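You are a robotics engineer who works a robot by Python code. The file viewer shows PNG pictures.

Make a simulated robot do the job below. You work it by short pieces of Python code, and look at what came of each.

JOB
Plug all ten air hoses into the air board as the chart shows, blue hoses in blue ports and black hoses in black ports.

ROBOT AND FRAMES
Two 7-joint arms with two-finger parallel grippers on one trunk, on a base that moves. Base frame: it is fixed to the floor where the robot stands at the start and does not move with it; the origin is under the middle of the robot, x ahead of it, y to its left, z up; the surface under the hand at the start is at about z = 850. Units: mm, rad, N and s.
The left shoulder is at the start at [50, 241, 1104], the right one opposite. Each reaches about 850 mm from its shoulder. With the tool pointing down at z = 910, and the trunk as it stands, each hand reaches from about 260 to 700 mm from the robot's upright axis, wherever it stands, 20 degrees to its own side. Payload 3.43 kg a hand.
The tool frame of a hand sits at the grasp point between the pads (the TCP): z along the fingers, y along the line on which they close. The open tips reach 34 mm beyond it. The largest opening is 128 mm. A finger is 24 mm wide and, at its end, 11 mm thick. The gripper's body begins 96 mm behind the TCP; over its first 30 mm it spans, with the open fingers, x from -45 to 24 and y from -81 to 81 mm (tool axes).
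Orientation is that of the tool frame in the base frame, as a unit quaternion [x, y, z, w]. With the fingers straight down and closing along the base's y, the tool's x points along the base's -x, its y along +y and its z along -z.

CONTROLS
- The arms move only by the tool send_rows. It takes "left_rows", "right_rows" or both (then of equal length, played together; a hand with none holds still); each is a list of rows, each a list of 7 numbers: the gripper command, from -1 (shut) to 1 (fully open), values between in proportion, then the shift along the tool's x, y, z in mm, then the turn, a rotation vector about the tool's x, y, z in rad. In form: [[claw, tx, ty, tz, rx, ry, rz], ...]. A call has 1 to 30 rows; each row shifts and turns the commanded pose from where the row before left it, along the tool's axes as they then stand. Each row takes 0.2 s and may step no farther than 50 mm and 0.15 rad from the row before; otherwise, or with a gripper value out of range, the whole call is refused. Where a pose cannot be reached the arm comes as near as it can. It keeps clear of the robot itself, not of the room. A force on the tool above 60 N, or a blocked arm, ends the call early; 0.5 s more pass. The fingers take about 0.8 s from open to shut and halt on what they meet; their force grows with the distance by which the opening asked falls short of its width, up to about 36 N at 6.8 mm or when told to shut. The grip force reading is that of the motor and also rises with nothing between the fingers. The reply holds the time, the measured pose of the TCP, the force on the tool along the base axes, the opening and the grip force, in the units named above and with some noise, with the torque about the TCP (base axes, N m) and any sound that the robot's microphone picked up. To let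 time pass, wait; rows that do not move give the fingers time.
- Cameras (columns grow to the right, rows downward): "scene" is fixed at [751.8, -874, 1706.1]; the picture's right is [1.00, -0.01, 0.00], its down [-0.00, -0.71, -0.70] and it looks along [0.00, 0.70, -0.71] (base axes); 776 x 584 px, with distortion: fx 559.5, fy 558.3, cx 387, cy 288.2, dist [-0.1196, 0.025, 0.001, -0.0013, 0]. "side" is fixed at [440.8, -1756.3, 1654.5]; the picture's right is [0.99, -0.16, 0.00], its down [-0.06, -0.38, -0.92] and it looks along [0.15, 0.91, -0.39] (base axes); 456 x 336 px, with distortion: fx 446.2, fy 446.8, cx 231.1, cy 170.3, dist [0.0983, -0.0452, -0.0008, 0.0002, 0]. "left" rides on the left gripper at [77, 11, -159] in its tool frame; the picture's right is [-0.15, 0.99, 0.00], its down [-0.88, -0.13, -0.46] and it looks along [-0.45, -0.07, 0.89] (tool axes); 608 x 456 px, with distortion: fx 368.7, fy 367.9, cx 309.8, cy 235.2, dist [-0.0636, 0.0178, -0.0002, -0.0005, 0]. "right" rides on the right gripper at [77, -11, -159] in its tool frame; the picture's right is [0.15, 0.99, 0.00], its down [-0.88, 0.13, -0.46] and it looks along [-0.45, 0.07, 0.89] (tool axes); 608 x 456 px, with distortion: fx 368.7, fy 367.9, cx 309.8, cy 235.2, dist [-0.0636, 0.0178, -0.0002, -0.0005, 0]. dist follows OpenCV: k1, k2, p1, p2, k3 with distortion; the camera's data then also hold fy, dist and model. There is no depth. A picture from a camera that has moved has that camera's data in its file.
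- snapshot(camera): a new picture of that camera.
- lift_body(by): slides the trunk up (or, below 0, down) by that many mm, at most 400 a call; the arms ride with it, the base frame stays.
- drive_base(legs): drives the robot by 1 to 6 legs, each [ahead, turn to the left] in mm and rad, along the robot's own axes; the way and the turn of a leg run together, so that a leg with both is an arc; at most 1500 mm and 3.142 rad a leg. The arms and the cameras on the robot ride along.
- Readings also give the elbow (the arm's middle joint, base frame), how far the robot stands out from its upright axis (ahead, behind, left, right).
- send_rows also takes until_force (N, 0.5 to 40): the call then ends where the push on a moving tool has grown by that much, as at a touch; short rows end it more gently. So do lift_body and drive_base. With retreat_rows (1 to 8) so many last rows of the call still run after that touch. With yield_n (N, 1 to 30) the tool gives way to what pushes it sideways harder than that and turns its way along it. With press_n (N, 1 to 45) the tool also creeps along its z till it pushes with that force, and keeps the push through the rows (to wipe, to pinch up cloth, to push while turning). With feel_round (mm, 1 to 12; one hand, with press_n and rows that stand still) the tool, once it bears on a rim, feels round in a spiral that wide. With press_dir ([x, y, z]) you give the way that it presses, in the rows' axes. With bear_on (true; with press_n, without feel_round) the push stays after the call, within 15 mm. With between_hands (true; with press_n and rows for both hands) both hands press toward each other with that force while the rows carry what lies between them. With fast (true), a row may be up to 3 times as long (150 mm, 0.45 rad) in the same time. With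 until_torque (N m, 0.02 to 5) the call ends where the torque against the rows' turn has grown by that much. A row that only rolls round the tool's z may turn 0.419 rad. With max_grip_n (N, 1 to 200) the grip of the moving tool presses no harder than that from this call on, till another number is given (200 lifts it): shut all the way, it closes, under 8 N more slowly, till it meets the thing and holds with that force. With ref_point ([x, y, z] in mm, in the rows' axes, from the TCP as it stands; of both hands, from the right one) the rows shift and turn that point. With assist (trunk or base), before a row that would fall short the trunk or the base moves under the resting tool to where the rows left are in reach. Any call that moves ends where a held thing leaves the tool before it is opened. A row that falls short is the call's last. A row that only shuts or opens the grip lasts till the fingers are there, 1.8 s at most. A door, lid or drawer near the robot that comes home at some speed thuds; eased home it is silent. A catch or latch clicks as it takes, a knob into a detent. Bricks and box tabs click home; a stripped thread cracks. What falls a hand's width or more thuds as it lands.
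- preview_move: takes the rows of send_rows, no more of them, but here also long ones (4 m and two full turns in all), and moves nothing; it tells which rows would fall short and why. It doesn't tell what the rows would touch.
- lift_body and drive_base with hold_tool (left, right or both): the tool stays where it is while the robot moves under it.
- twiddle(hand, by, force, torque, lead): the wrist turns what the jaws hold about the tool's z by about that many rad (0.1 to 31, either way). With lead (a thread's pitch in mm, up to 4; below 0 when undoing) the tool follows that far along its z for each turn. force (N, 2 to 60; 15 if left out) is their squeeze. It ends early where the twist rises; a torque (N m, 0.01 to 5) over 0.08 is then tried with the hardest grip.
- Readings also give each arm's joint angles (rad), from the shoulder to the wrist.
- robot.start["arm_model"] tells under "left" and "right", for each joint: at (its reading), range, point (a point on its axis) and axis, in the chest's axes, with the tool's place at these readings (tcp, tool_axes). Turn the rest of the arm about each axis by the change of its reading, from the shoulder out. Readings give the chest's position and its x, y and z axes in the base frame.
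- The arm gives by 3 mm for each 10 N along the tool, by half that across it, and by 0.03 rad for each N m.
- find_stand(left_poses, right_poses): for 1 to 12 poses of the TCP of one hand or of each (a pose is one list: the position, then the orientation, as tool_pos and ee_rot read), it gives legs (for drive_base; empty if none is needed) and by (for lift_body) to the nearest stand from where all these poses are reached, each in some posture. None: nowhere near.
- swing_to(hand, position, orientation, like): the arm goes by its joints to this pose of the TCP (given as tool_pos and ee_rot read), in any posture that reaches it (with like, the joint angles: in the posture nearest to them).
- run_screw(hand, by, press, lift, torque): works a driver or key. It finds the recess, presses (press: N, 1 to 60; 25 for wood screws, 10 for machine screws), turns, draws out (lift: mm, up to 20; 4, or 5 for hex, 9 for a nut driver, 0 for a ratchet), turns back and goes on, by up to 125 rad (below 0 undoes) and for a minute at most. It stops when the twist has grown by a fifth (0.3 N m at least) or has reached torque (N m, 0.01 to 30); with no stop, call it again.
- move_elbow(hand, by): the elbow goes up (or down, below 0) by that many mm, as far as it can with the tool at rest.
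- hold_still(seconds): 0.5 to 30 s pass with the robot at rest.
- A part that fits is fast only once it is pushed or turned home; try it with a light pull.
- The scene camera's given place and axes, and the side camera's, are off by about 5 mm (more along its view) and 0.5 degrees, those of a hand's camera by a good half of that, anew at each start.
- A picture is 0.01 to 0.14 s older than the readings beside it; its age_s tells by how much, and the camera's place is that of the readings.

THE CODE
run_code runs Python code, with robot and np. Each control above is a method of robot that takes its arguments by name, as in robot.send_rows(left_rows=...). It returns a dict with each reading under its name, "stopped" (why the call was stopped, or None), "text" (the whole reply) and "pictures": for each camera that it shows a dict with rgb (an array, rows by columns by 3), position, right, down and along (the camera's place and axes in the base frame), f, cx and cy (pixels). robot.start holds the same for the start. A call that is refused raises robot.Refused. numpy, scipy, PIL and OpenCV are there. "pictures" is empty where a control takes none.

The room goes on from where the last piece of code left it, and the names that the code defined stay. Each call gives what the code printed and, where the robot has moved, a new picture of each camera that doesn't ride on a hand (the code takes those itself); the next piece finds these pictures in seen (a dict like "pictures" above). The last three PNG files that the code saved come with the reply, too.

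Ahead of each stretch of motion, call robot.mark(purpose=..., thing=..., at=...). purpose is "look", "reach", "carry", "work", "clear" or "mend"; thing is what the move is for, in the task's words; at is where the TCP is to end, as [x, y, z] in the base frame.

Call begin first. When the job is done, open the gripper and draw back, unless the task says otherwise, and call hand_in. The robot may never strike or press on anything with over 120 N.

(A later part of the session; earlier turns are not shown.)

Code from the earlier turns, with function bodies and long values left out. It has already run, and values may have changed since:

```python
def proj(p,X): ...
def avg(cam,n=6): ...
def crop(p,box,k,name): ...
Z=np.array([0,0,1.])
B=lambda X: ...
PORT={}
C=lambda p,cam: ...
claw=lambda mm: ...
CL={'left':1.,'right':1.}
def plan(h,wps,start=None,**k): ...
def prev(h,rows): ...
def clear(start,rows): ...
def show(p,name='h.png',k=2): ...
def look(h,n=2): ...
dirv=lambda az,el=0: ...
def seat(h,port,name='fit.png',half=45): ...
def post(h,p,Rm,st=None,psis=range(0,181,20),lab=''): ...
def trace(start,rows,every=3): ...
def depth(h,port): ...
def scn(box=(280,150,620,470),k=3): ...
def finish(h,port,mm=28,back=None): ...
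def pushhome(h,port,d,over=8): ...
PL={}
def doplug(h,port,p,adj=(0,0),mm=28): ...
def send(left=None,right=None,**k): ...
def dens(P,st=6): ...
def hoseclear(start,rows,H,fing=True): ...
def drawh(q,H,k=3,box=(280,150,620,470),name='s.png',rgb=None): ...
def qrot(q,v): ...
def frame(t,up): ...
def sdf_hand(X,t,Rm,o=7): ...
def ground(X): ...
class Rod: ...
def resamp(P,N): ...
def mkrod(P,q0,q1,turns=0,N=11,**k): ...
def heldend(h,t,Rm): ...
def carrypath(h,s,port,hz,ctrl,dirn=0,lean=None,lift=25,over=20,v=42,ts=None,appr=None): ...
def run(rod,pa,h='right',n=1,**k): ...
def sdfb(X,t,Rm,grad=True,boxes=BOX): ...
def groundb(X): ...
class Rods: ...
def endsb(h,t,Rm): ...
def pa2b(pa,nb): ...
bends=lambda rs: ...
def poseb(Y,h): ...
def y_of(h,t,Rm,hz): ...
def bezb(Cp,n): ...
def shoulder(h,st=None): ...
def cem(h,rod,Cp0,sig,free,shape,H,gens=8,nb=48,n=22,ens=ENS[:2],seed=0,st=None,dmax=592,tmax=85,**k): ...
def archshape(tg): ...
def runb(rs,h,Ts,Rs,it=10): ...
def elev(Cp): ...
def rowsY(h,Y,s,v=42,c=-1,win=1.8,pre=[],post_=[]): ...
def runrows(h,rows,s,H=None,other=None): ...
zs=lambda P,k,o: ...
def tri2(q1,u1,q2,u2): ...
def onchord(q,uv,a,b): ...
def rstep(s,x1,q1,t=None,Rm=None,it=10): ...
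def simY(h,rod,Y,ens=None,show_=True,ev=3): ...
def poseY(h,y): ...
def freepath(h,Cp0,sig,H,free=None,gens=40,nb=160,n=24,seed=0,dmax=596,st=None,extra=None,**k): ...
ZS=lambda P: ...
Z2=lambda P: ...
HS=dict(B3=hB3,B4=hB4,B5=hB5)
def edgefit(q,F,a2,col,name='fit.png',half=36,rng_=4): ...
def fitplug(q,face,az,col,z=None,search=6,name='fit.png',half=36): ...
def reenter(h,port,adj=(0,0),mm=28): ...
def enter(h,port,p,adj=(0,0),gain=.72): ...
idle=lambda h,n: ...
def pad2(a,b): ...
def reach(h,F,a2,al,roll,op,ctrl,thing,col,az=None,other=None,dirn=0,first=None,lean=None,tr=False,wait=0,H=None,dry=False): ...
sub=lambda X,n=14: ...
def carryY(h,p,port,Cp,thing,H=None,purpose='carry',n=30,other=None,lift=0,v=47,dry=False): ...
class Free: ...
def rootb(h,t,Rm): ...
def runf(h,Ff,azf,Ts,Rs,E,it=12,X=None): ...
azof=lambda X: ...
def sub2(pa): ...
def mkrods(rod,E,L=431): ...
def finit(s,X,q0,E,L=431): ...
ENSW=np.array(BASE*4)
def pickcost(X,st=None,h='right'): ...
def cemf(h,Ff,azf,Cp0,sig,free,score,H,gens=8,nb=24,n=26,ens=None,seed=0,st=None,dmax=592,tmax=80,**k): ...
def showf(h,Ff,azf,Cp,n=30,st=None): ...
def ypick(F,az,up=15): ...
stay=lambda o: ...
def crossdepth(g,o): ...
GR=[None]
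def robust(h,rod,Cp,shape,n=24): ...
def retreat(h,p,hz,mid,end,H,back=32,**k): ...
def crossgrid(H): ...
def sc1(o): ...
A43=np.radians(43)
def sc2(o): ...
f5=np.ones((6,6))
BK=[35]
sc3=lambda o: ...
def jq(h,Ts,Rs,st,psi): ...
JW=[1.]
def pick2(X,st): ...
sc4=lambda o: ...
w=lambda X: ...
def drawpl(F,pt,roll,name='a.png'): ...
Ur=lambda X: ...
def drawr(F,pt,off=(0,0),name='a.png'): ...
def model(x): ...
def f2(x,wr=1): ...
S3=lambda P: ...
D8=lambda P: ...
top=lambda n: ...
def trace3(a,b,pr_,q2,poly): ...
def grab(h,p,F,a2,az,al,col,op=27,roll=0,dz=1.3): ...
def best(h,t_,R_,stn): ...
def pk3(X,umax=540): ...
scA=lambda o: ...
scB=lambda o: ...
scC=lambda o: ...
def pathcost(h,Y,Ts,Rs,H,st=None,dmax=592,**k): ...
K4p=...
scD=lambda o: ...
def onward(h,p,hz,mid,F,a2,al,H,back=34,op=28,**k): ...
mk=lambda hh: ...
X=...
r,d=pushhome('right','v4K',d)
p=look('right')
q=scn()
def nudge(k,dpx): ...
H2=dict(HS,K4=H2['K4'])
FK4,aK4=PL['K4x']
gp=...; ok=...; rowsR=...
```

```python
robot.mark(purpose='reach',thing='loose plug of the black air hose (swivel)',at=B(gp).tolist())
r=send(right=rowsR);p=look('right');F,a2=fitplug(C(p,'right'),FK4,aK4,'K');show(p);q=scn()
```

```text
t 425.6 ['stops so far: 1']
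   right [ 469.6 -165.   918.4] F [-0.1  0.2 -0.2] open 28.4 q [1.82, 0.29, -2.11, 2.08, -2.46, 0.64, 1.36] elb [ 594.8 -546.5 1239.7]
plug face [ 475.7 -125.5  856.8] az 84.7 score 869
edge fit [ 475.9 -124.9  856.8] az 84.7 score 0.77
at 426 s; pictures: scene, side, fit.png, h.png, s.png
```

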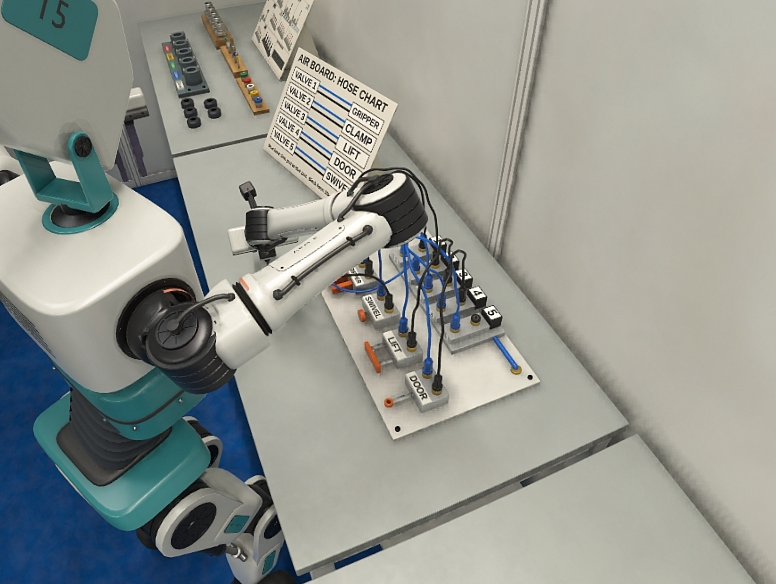

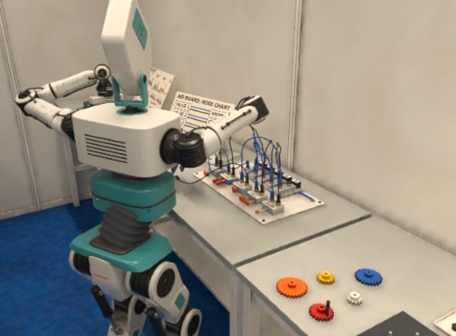

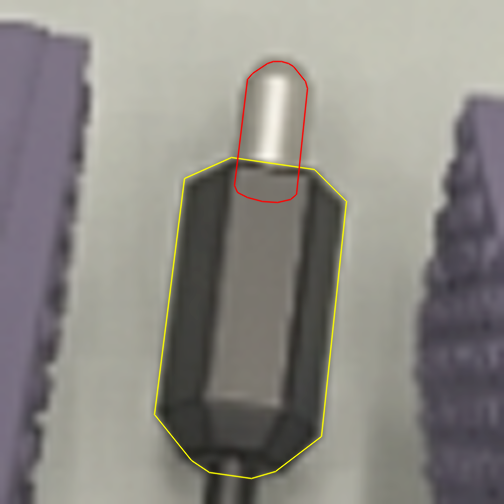

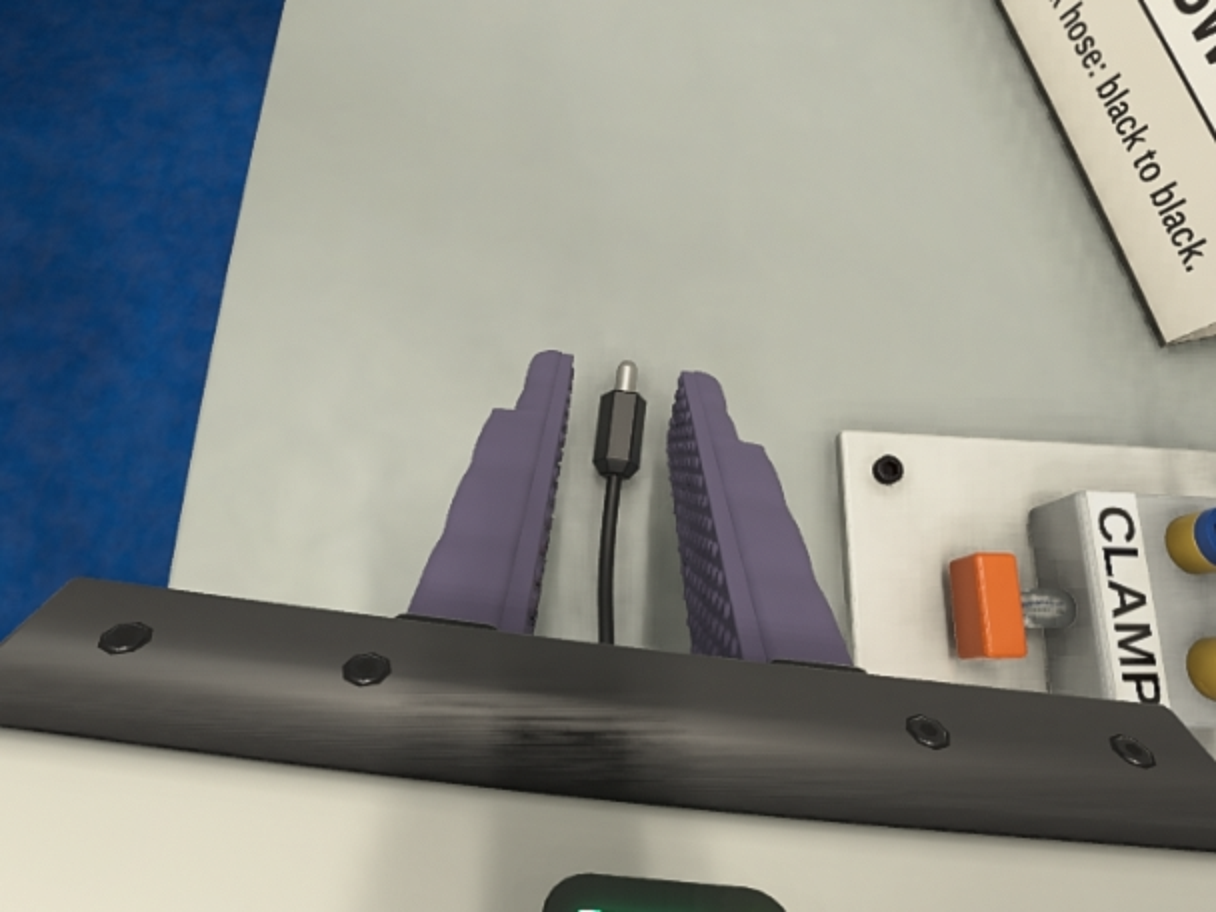

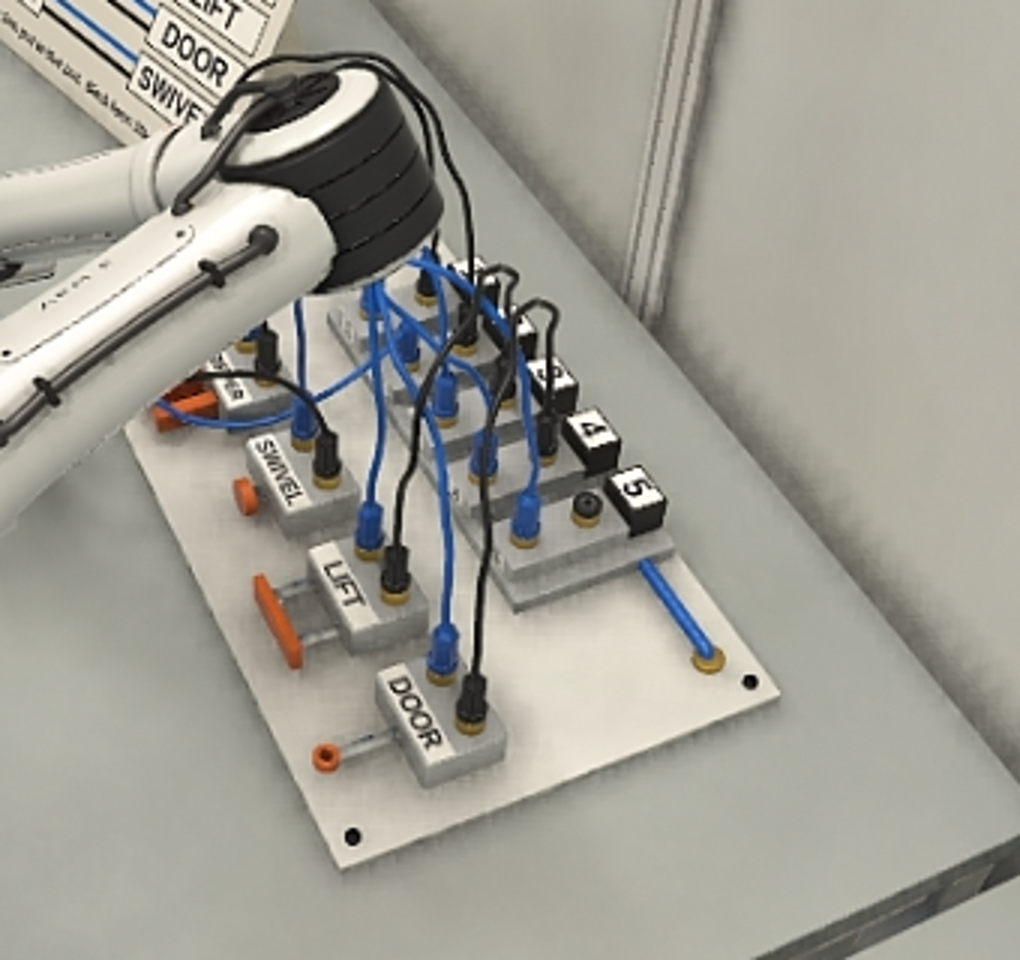

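```python
az=84.7
p=grab('right',p,F,a2,az,A43,'K',28,dz=1.3)
q=scn();drawh(q,[HS[k] for k in ('K3','K2','B1','B5','B4')],k=5,box=(360,215,520,400),name='s.png')
sd=avg('side',6);qd=C(sd,'side');drawh(qd,[HS[k] for k in ('K3','K2','B1','B5','B4')],k=10,box=(220,120,310,215),name='a.png')
```

```text
max u 530 min z 848.5 chart 162
5 rows: every row is in reach
t 427.5 ['stops so far: 1']
   right [ 473.3 -156.5  882. ] F [-0.5 -1.1  4.1] open 14.7 q [1.73, 0.26, -2.13, 2.0, -2.55, 0.64, 1.38] elb [ 597.4 -530.9 1207.1]
corner [ 473.5 -141.4  849.4] flat False hgt seen 7.4
held: hgt 7.4 slide -0.2 edge 6.9
at 428 s; pictures: scene, side, fit.png, s.png, a.png
```

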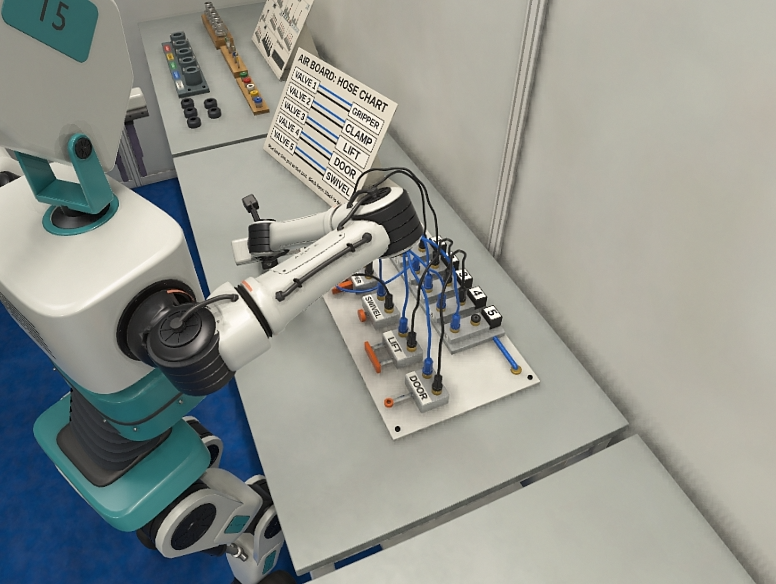

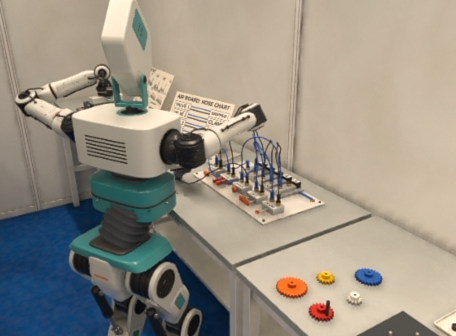

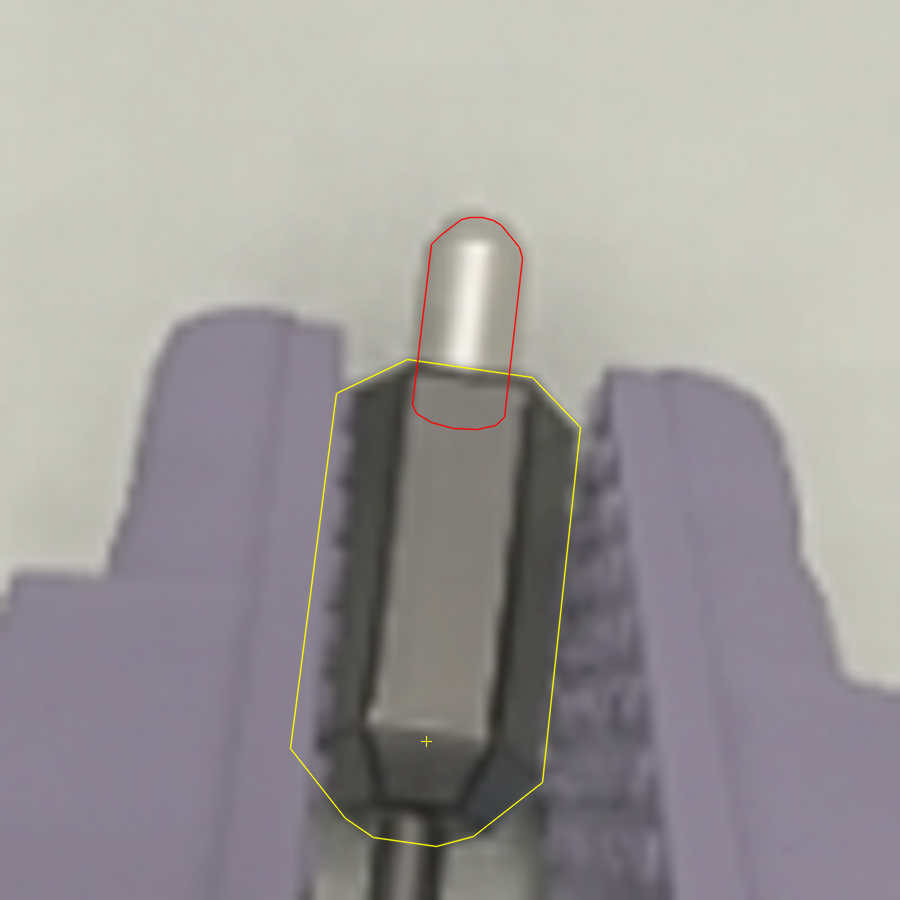

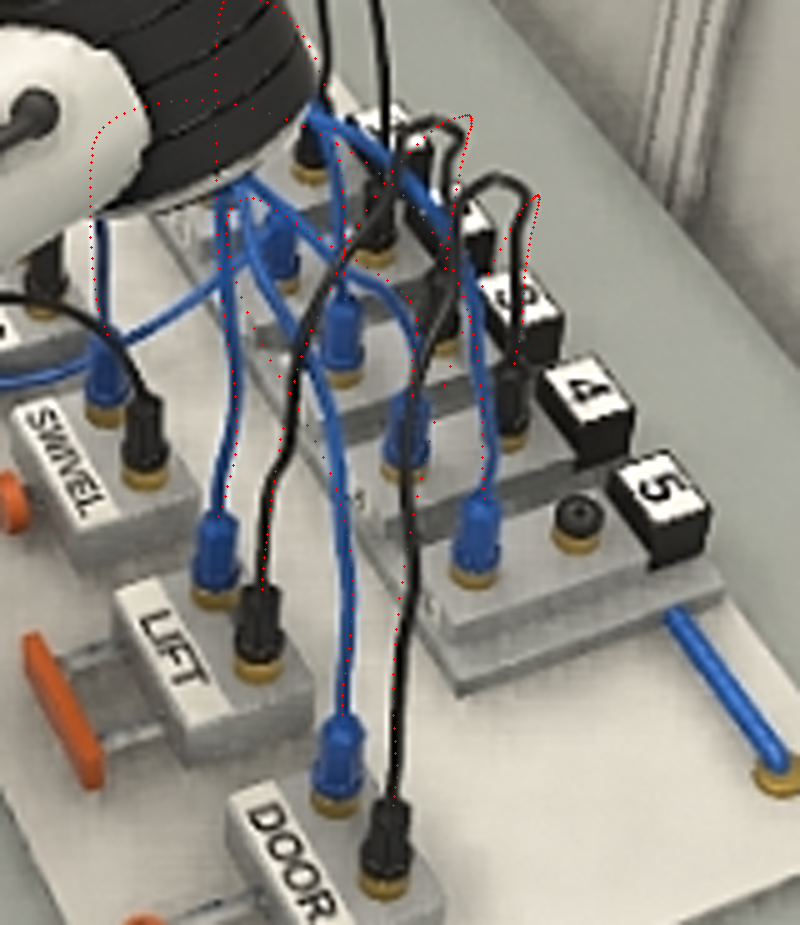

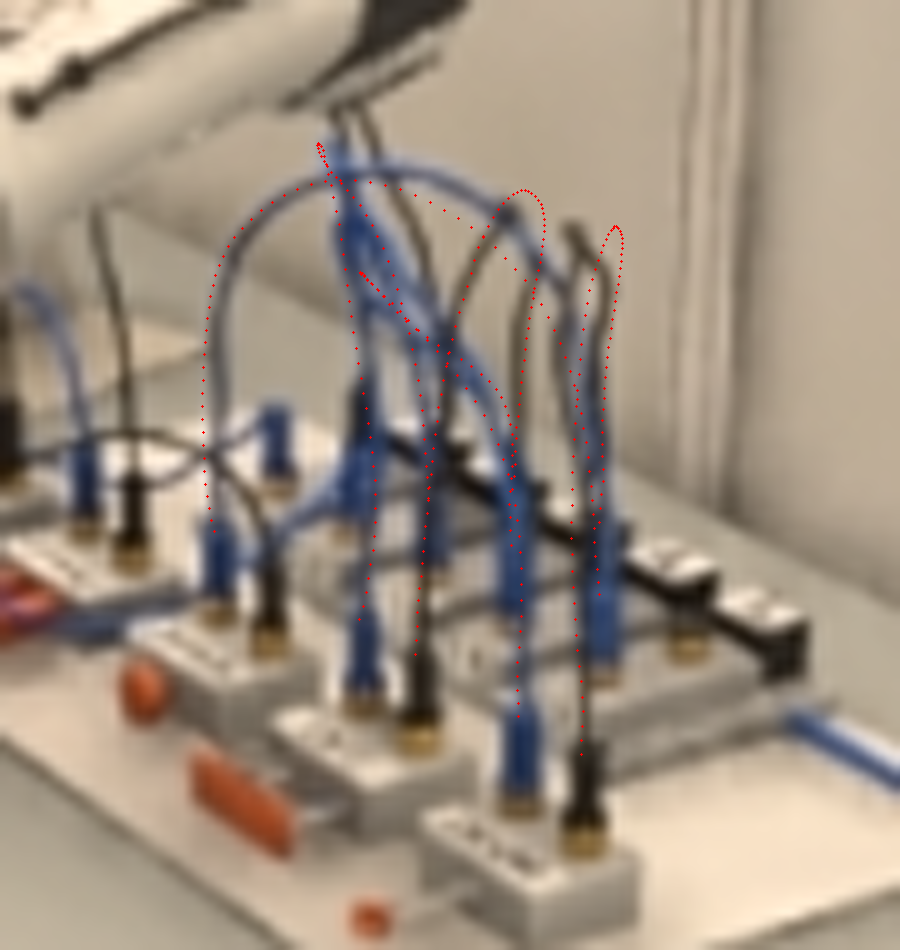

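```python
H3=dict(HS);s=p['tool'];x1,q1=heldend('right',*s);y0=y_of('right',s[0]+Z*15,s[1],az);print(x1,y0)
mk=lambda hh:mkrod(np.r_[K4p[:-1],[x1]],frame(Z,dirv(hh)),q1)
mk(208);rod=mk(268)
```

```text
[ 472.3 -152.8  856.6] [ 476.1 -112.   872.    84.6   -0.4   -0. ]
len 426 twist 100
len 426 twist 40
at 428 s; pictures: none, as the robot has not moved
```

```python
rod=mk(283)
GR[0]=crossgrid({k:HS[k] for k in ('K5','K1')})
shp=archshape([top('swivelK'),(647,-424,1000),(660,-436,1075),(708,-466,1116),(768,-500,1082),(792,-518,1005),top('v5K')])
y1=np.r_[PORT['v5K']+Z*12,-66,90,0];BK[0]=55;JW[0]=0
Cp0=np.array([y0,[430,-20,1100,55,0,25],[600,-350,1400,-5,10,70],[770,-620,1220,-75,125,35],[900,-690,1090,-100,105,10],y1])
RJ=cem('right',rod,Cp0,[45,50,50,22,22,22],f5,shp,H3,gens=60,tmax=82,dmax=597,ens=ENSW[[0,2,17,4]],n=22,seed=1,mg=22)
```

```text
len 426 twist 25
gens 36 cost 33 {'rows': 18.7, 'shape': 14.2} [3, 5, 7, 18, 28, 32, 28, 22, 21, 19, 8, 7] 82s
[[476, -112, 872, 85, 0, 0], [524, 45, 1198, 31, -26, 27], [740, -380, 1434, -16, 59, 81], [852, -537, 1282, -86, 202, 21], [914, -499, 1083, -109, 85, 6], [792, -520, 914, -66, 90, 0]]
end [[653, -422, 930], [653, -420, 969], [651, -421, 1008], [652, -427, 1047], [664, -438, 1083], [690, -455, 1107], [725, -472, 1111], [758, -486, 1096], [783, -500, 1068], [796, -510, 1033], [796, -517, 994], [792, -520, 955]]
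at 428 s; pictures: none, as the robot has not moved
```

```python
for hh in (283,248,318):o=robust('right',mk(hh),RJ[0],shp)
carryY('right',p,'v5K',RJ[0],'x',H3,lift=15,dry=True)
oo,rs=simY('right',rod,bezb(np.array(RJ[0])[None],24)[0],ENSW[:1],ev=2)
Y=bezb(np.array(RJ[0])[None],24)[0];Ts,Rs=poseb(Y,'right');x_=np.array([heldend('right',a,b)[0] for a,b in zip(Ts,Rs)]);print(np.round(np.linalg.norm(x_-top('swivelK'),axis=1)))
```

```text
len 426 twist 25
shape [13, 15, 13, 14, 17, 15, 15, 13, 12, 18, 13, 17, 14, 13, 17, 12, 16, 13, 12, 18] cross [0, 0, 0, 0, 0, 0, 0, 0, 0, 0, 0, 0, 0, 0, 0, 0, 0, 0, 0, 0] bmax 79 mid [[651, -421, 969], [650, -423, 1008], [651, -429, 1046], [663, -441, 1082], [690, -459, 1106], [724, -478, 1110], [758, -493, 1095], [784, -504, 1068], [797, -512, 1032], [797, -517, 994]]
[[476, -112, 872, 85, 0, 0], [527, -89, 1057, 52, -1, 19], [604, -164, 1188, 19, 24, 34], [687, -273, 1256, -13, 60, 40], [762, -377, 1261, -43, 93, 37], [818, -453, 1213, -68, 113, 27], [847, -495, 1128, -82, 113, 15], [842, -511, 1023, -83, 99, 6], [792, -520, 914, -66, 90, 0]]
len 426 twist 60
shape [18, 20, 12, 16, 21, 14, 16, 12, 15, 20, 15, 15, 15, 14, 19, 13, 18, 12, 14, 17] cross [0, 0, 0, 0, 0, 0, 0, 0, 0, 0, 0, 0, 0, 0, 0, 0, 0, 0, 0, 0] bmax 80 mid [[651, -420, 969], [651, -419, 1008], [652, -422, 1047], [666, -433, 1083], [693, -447, 1106], [728, -465, 1109], [761, -481, 1094], [786, -496, 1067], [798, -508, 1032], [798, -515, 993]]
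[[476, -112, 872, 85, 0, 0], [527, -89, 1057, 52, -1, 19], [604, -164, 1188, 19, 24, 34], [687, -273, 1256, -13, 60, 40], [762, -377, 1261, -43, 93, 37], [818, -453, 1213, -68, 113, 27], [847, -495, 1128, -82, 113, 15], [842, -511, 1023, -83, 99, 6], [792, -520, 914, -66, 90, 0]]
len 426 twist -10
shape [13, 17, 15, 16, 19, 15, 18, 14, 14, 19, 14, 20, 13, 15, 20, 14, 16, 15, 16, 22] cross [0, 0, 0, 0, 0, 0, 0, 0, 0, 0, 0, 0, 0, 0, 0, 0, 0, 0, 0, 0] bmax 77 mid [[651, -421, 969], [650, -427, 1008], [650, -437, 1045], [661, -453, 1080], [686, -471, 1104], [720, -489, 1110], [755, -502, 1096], [781, -513, 1069], [795, -517, 1033], [796, -519, 994]]
[[476, -112, 872, 85, 0, 0], [527, -89, 1057, 52, -1, 19], [604, -164, 1188, 19, 24, 34], [687, -273, 1256, -13, 60, 40], [762, -377, 1261, -43, 93, 37], [818, -453, 1213, -68, 113, 27], [847, -495, 1128, -82, 113, 15], [842, -511, 1023, -83, 99, 6], [792, -520, 914, -66, 90, 0]]
rows 29
max u 938 min z 857.4 chart 178
hose clearance {'B3': (119, 'body', 1), 'B4': (62, 'f1', 29), 'B5': (114, 'f2', 29), 'K5': (132, 'body', 1), 'B2': (39, 'body', 1), 'B1': (27, 'f1', 29), 'K1': (122, 'body', 1), 'K3': (80, 'f1', 25), 'K2': (43, 'f2', 28)}
29 rows: every row is in reach
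[476, -112, 872, 85, 0, 0] [18, 52, 39, 18, 12, 19, 8, 15, 26, 30, 20, 23] [[609, -351, 975], [526, -303, 911], [467, -227, 853]]
[506, -82, 1000, 63, -4, 12] [18, 39, 30, 17, 11, 17, 6, 15, 26, 28, 11, 29] [[613, -353, 996], [527, -280, 970], [469, -184, 960]]
[551, -107, 1107, 41, 5, 25] [17, 28, 25, 16, 9, 17, 2, 15, 26, 27, 9, 44] [[618, -361, 1014], [534, -281, 1026], [488, -185, 1061]]
[604, -164, 1188, 19, 24, 34] [14, 20, 19, 13, 7, 17, 1, 15, 25, 25, 11, 57] [[623, -374, 1027], [549, -299, 1077], [523, -218, 1151]]
[660, -236, 1241, -3, 48, 39] [12, 13, 13, 9, 5, 16, 1, 15, 25, 24, 12, 67] [[630, -387, 1038], [573, -329, 1121], [571, -272, 1218]]
[713, -310, 1264, -24, 72, 40] [9, 7, 8, 6, 4, 16, 2, 15, 23, 23, 13, 76] [[639, -401, 1044], [603, -365, 1149], [624, -335, 1256]]
[762, -377, 1261, -43, 93, 37] [7, 5, 5, 3, 3, 16, 2, 15, 22, 23, 13, 81] [[647, -413, 1047], [632, -399, 1162], [673, -393, 1267]]
[802, -431, 1234, -60, 108, 31] [6, 5, 4, 1, 2, 16, 4, 15, 21, 23, 13, 81] [[650, -419, 1047], [654, -421, 1164], [715, -436, 1258]]
[831, -471, 1188, -74, 115, 23] [5, 6, 4, 2, 6, 17, 9, 15, 21, 22, 13, 73] [[651, -421, 1047], [668, -436, 1161], [749, -468, 1234]]
[847, -495, 1128, -82, 113, 15] [5, 6, 4, 4, 11, 19, 16, 16, 21, 22, 13, 59] [[651, -422, 1047], [679, -445, 1156], [775, -488, 1199]]
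[848, -508, 1059, -84, 105, 8] [5, 6, 4, 7, 17, 23, 21, 18, 21, 22, 12, 40] [[651, -423, 1047], [691, -452, 1148], [794, -497, 1154]]
[831, -514, 986, -79, 94, 3] [5, 6, 4, 12, 22, 28, 25, 20, 21, 21, 12, 18] [[651, -423, 1047], [707, -458, 1135], [804, -501, 1099]]
[792, -520, 914, -66, 90, 0] [4, 6, 7, 18, 28, 32, 27, 21, 21, 20, 9, 10] [[653, -425, 1047], [728, -469, 1110], [798, -509, 1032]]
end [[652, -420, 1008], [653, -425, 1047], [666, -437, 1083], [693, -453, 1106], [728, -469, 1110], [761, -484, 1095], [786, -498, 1068], [798, -509, 1032], [798, -516, 994]] bend 32 bmax 81
[329. 343. 353. 359. 364. 367. 370. 372. 375. 377. 378. 378. 377. 372. 366. 357. 345. 330. 313. 294. 272. 248. 223. 197. 172.]
at 428 s; pictures: scene, side
```

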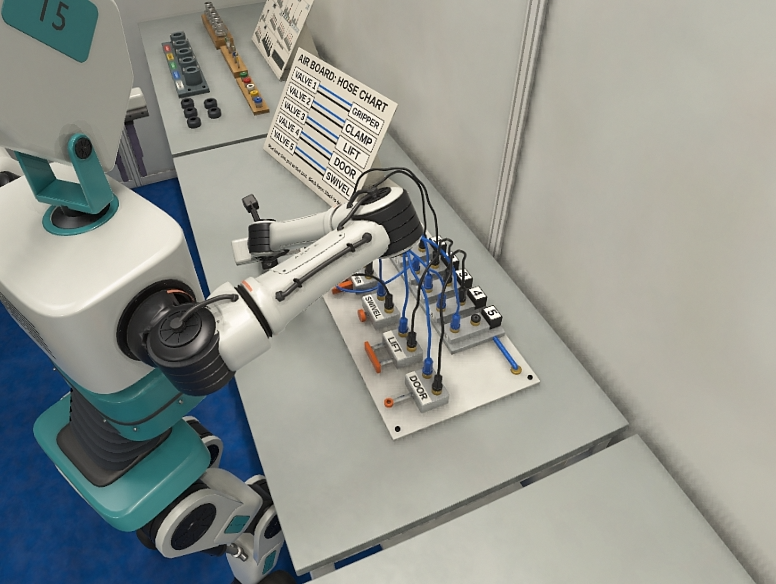

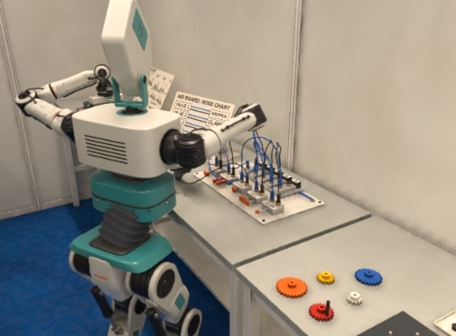

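```python
p=carryY('right',p,'v5K',RJ[0],'black air hose (swivel to valve 5)',H3,lift=15);q=scn()
```

```text
rows 29
max u 938 min z 857.4 chart 178
hose clearance {'B3': (119, 'body', 1), 'B4': (62, 'f1', 29), 'B5': (114, 'f2', 29), 'K5': (132, 'body', 1), 'B2': (39, 'body', 1), 'B1': (27, 'f1', 29), 'K1': (122, 'body', 1), 'K3': (80, 'f1', 25), 'K2': (43, 'f2', 28)}
29 rows: every row is in reach
t 433.7 ['stops so far: 1']
   right [ 803.6 -543.9  955.4] F [0.4 0.4 0.1] open 14.7 q [1.46, 1.01, -1.57, 0.77, -0.74, 1.61, 1.38] elb [ 583.9 -757.8 1151.4]
pnp [-1.  -0.3  0.1 -0.   0.1  0.1] [('v5K', 0.1)]
port seen-model [0. 0. 0.] score 30 tip-port(model) [-0.1 -2.1  9.3] axis [  -0.3   -0.3 -100. ]
at 434 s; pictures: scene, side, h.png, s.png
```

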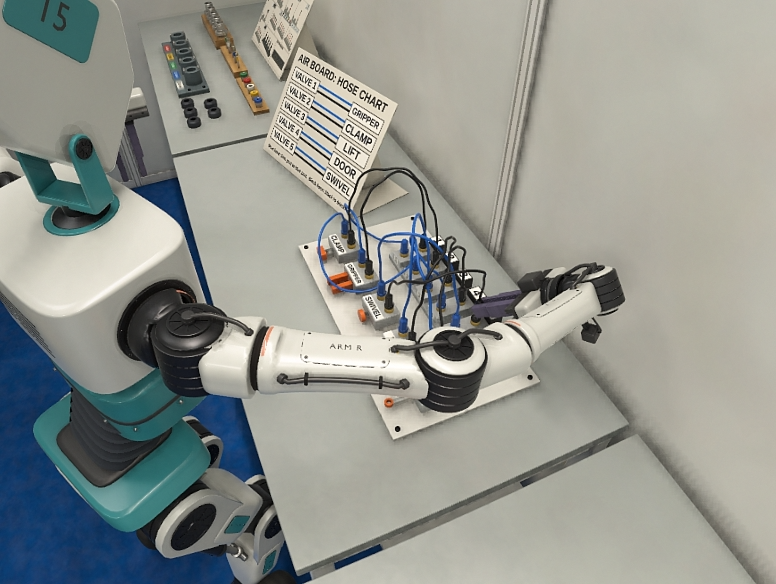

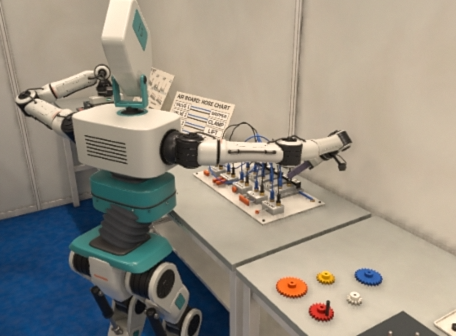

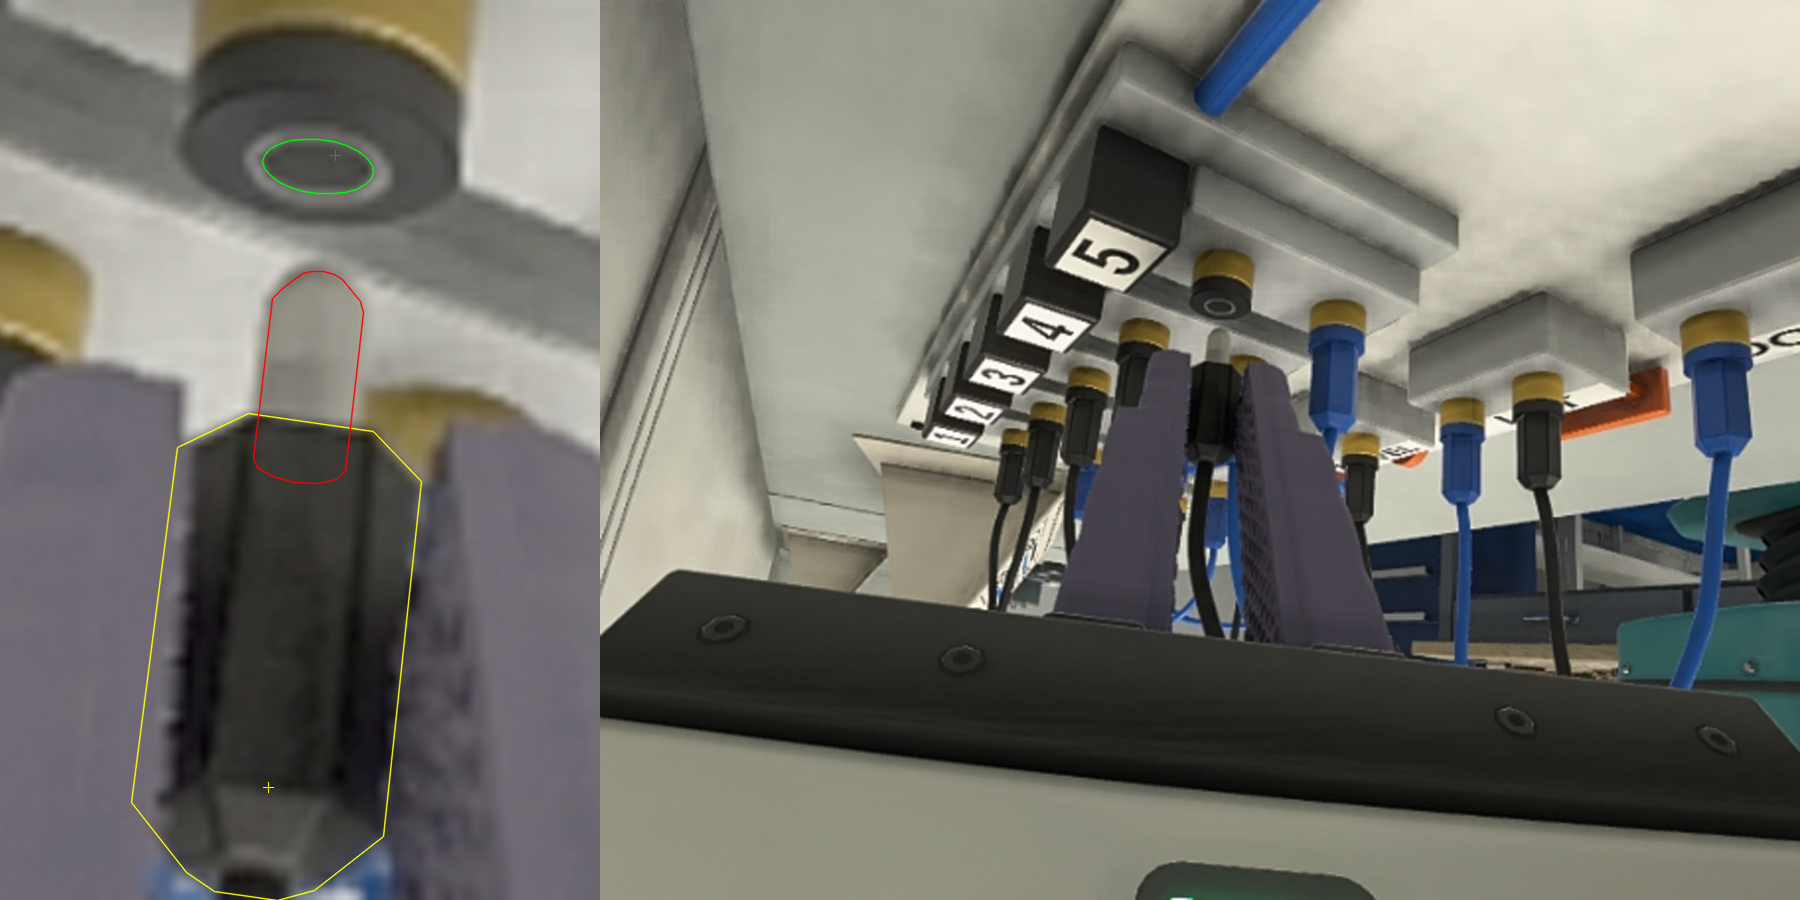

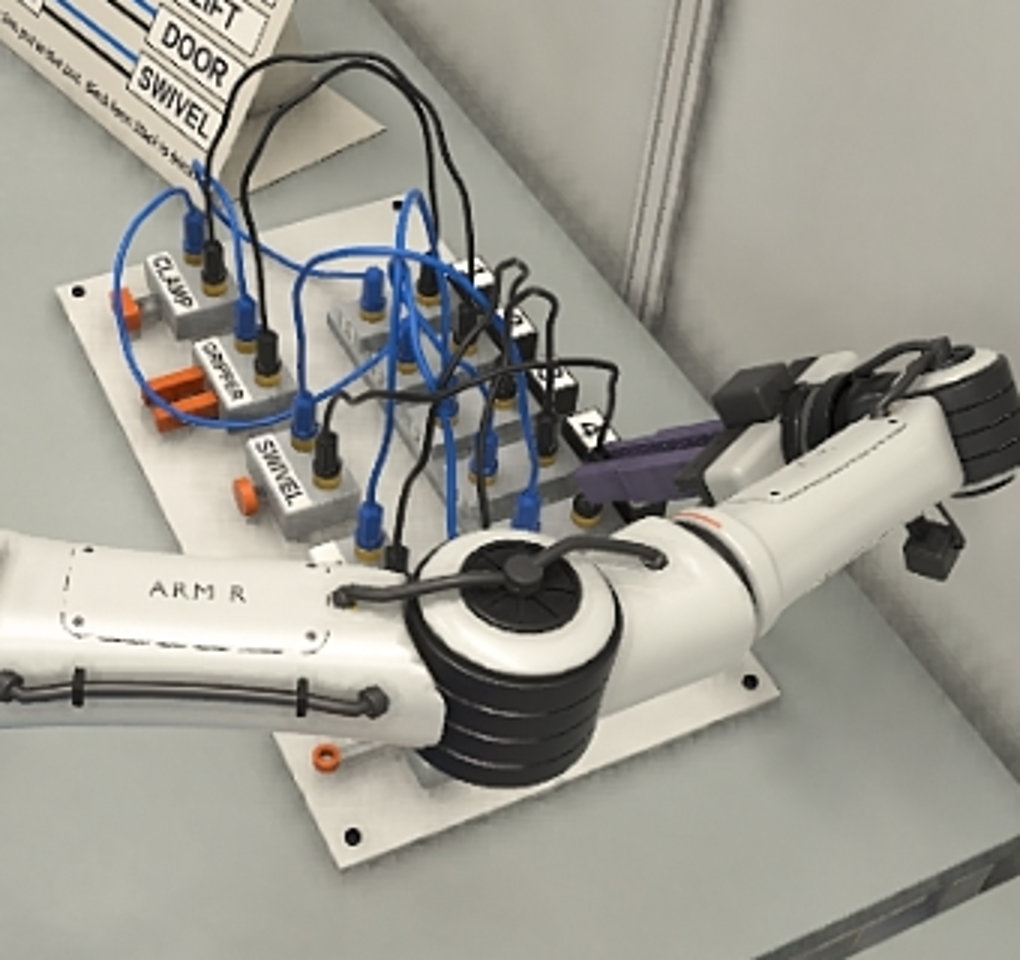

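```python
def plugin(h,port,p,adj=(0,0)):
    r,d=enter(h,port,p,adj)
    if d[2]<-3.5:r,d=pushhome(h,port,d)
    return r,d
ok=doplug('right','v5K',p,adj=(-.2,0),mm=22);print(ok)
p=look('right');show(p);q=scn();sd=avg('side',6);qd=C(sd,'side');crop(sd,(215,115,335,215),8,'a.png')
```

```text
t 435.5 ['stops so far: 1']
   right [ 804.2 -541.4  939.4] F [-2.1 -2.1  4.6] open 14.7 q [1.42, 0.98, -1.57, 0.74, -0.73, 1.61, 1.35] elb [ 583.1 -753.6 1144.3]
tip-port [ 1.   1.4 -6.3]
t 437.2 ['heard: snap', 'stops so far: 1']
   right [ 803.9 -544.2  933.8] F [-0.9 -5.3 21.9] open 14.7 q [1.4, 0.98, -1.56, 0.71, -0.71, 1.6, 1.32] elb [ 583.3 -747.7 1136.7]
tip-port [  1.3   0.5 -12.3] heard snap
pnp: no ports
face-port [0.9 0.4 0. ]
t 437.9 ['stops so far: 1']
   right [ 803.8 -541.8  934. ] F [ 0.2 -1.6 -3.4] open 14.7 q [1.41, 0.99, -1.57, 0.75, -0.74, 1.59, 1.35] elb [ 580.3 -751.9 1139.3]
pull -3.4 tip-port [  1.4   0.3 -13.1]
t 438.7 ['stops so far: 1']
   right [ 803.8 -541.5  936.5] F [ 0.4  0.1 -0.7] open 22.8 q [1.42, 0.99, -1.57, 0.75, -0.74, 1.59, 1.35] elb [ 584.1 -752.4 1141.3]
True
at 439 s; pictures: scene, side, h.png, s.png, a.png
```

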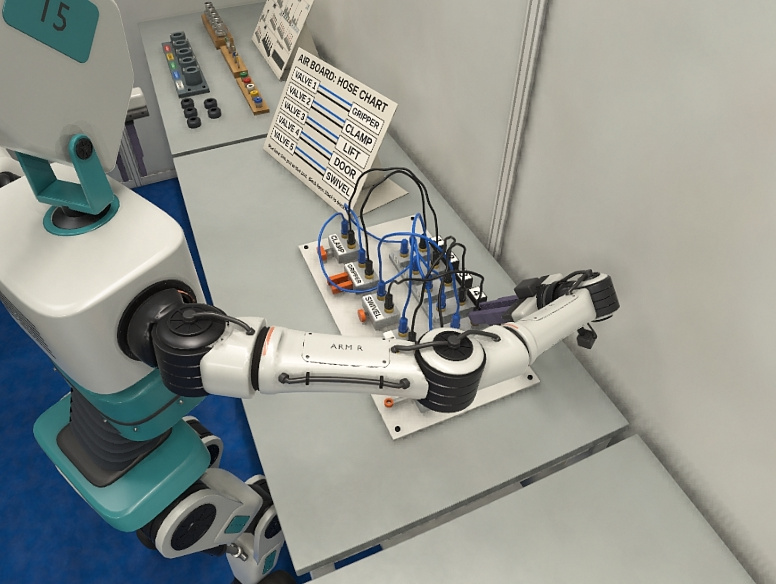

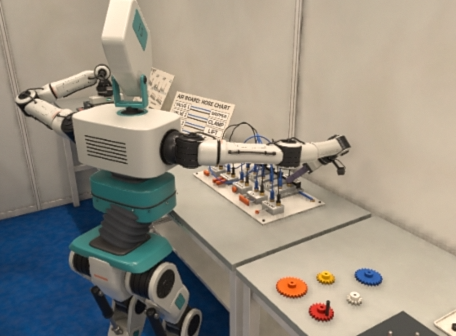

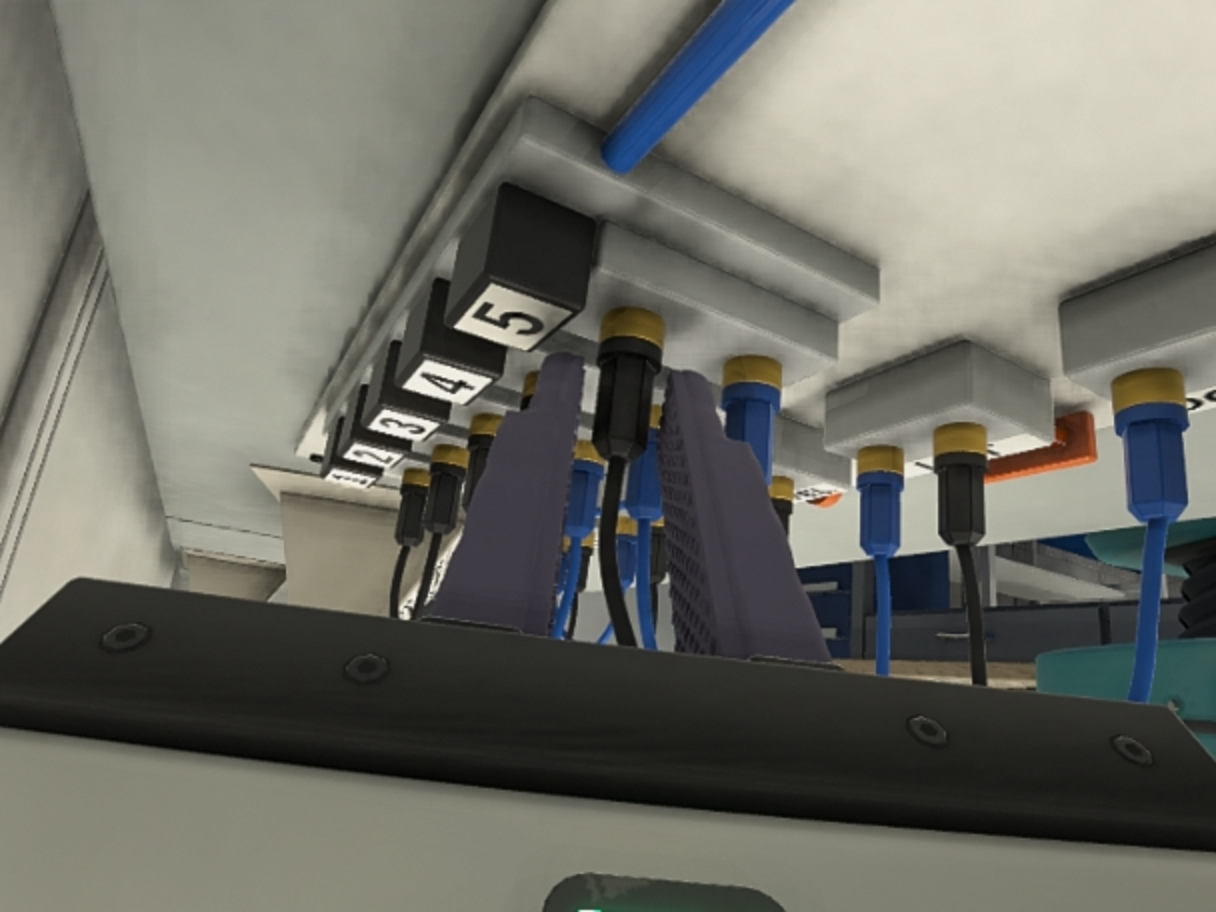

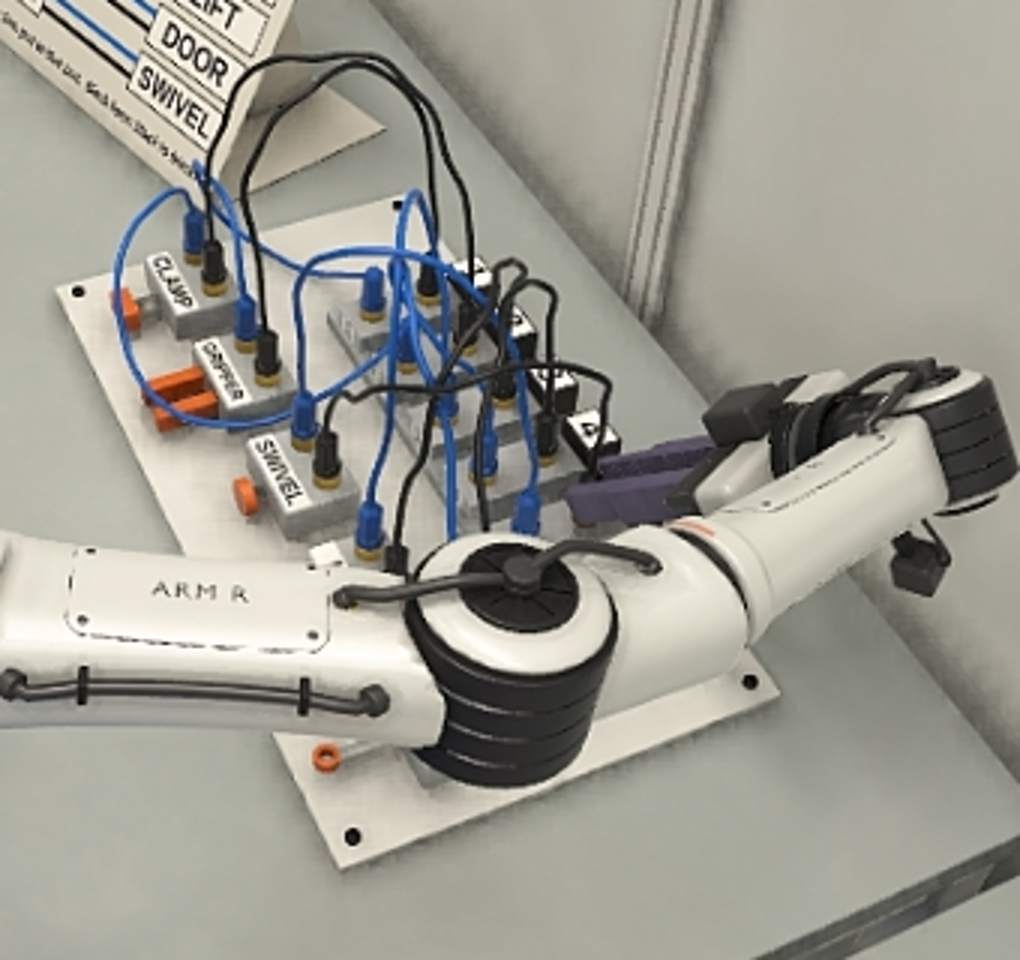

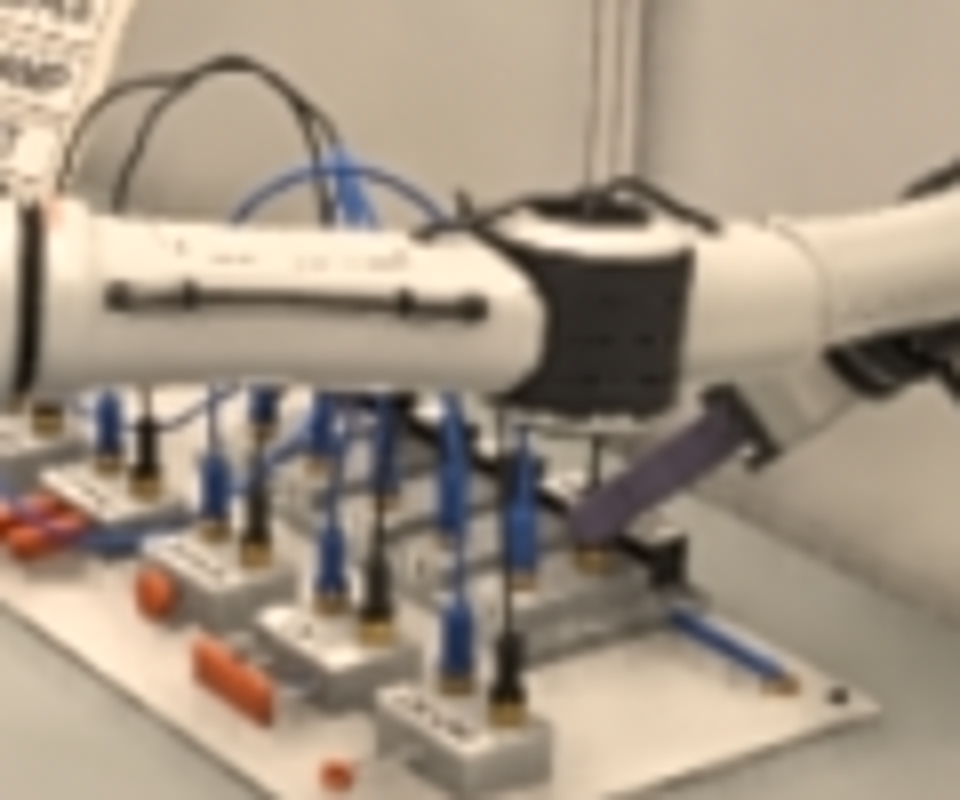

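```python
HS['K4']=dens([top('swivelK'),[650,-428,970],[645,-460,1000],[655,-505,1035],[690,-550,1060],[740,-575,1062],[778,-562,1028],[789,-535,985],top('v5K')]);print(resamp(HS['K4'],11)[1])
drawh(q,[HS['K4']],k=5,box=(360,215,520,360),name='s.png')
BK[0]=25;JW[0]=0
for ye in ([530,-800,1000,-110,68,0],[520,-790,1000,-100,62,0]):post('right',*poseY('right',ye),psis=(60,90,120),lab=str(ye))
s=p['tool'];A_=(s[0]-s[1][:,2]*30+Z*4,s[1]);ya=y_of('right',*A_,-66)
Cr=np.array([ya,[812,-640,965,-80,84,0],[720,-790,1010,-95,72,0],[530,-800,1000,-108,64,0]])
Ts,Rs=poseb(bezb(Cr[None],16)[0],'right');c_=CL['right']
wps=[(A_[0],A_[1],c_,24)]+[(a,b,c_+(claw(80)-c_)*np.clip((i-4)/9,0,1),42) for i,(a,b) in enumerate(zip(Ts[1:],Rs[1:]))]
rowsR=plan('right',wps,start=s,win=1.8,wmax=.145);clear(s,rowsR);hoseclear(s,rowsR,HS);trace(s,rowsR,2);prev('right',rowsR)
```

```text
429.20396678086644
[530, -800, 1000, -110, 68, 0] right d 349
   psi 60 m 0.10 [1.95, 2.36, -1.32, 2.06, -1.17, 1.91, 2.26] elb [ 242.9 -920.2 1099. ]
   psi 90 m 0.07 [1.39, 2.49, -1.23, 2.06, -0.94, 1.51, 2.04] elb [ 196.1 -911.5 1219.7]
[520, -790, 1000, -100, 62, 0] right d 334
   psi 60 m 0.02 [1.96, 2.28, -1.32, 2.12, -1.19, 1.99, 2.22] elb [ 265.3 -924.8 1103.5]
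   psi 90 m 0.13 [1.36, 2.43, -1.16, 2.12, -0.99, 1.58, 2.0] elb [ 213.6 -916.4 1225.1]
max u 931 min z 908.9 chart 410
hose clearance {'B3': (225, 'f2', 1), 'B4': (65, 'f1', 1), 'B5': (118, 'f2', 1), 'K5': (215, 'f2', 1), 'B2': (170, 'f2', 1), 'B1': (21, 'f1', 1), 'K1': (158, 'f2', 1), 'K3': (101, 'f2', 1), 'K2': (46, 'f2', 1), 'K4': (6, 'f1', 1)}
   2 tip [ 800.  -536.2  931.4] wrist [ 879.5 -715.1 1117.4]
   4 tip [ 795.7 -599.   963.8] wrist [ 847.1 -775.1 1161.8]
   6 tip [ 766.  -665.6  989.1] wrist [ 787.5 -829.3 1202.6]
   8 tip [ 716.7 -722.  1007.2] wrist [ 715.1 -866.8 1235.1]
   10 tip [ 651.9 -763.4 1017.7] wrist [ 634.5 -886.6 1257.3]
   12 tip [ 575.4 -786.6 1020.3] wrist [ 548.5 -888.8 1268.8]
   14 tip [ 532.5 -792.  1019. ] wrist [ 502.6 -884.  1271.1]
14 rows: every row is in reach
at 439 s; pictures: scene, side, s.png
```

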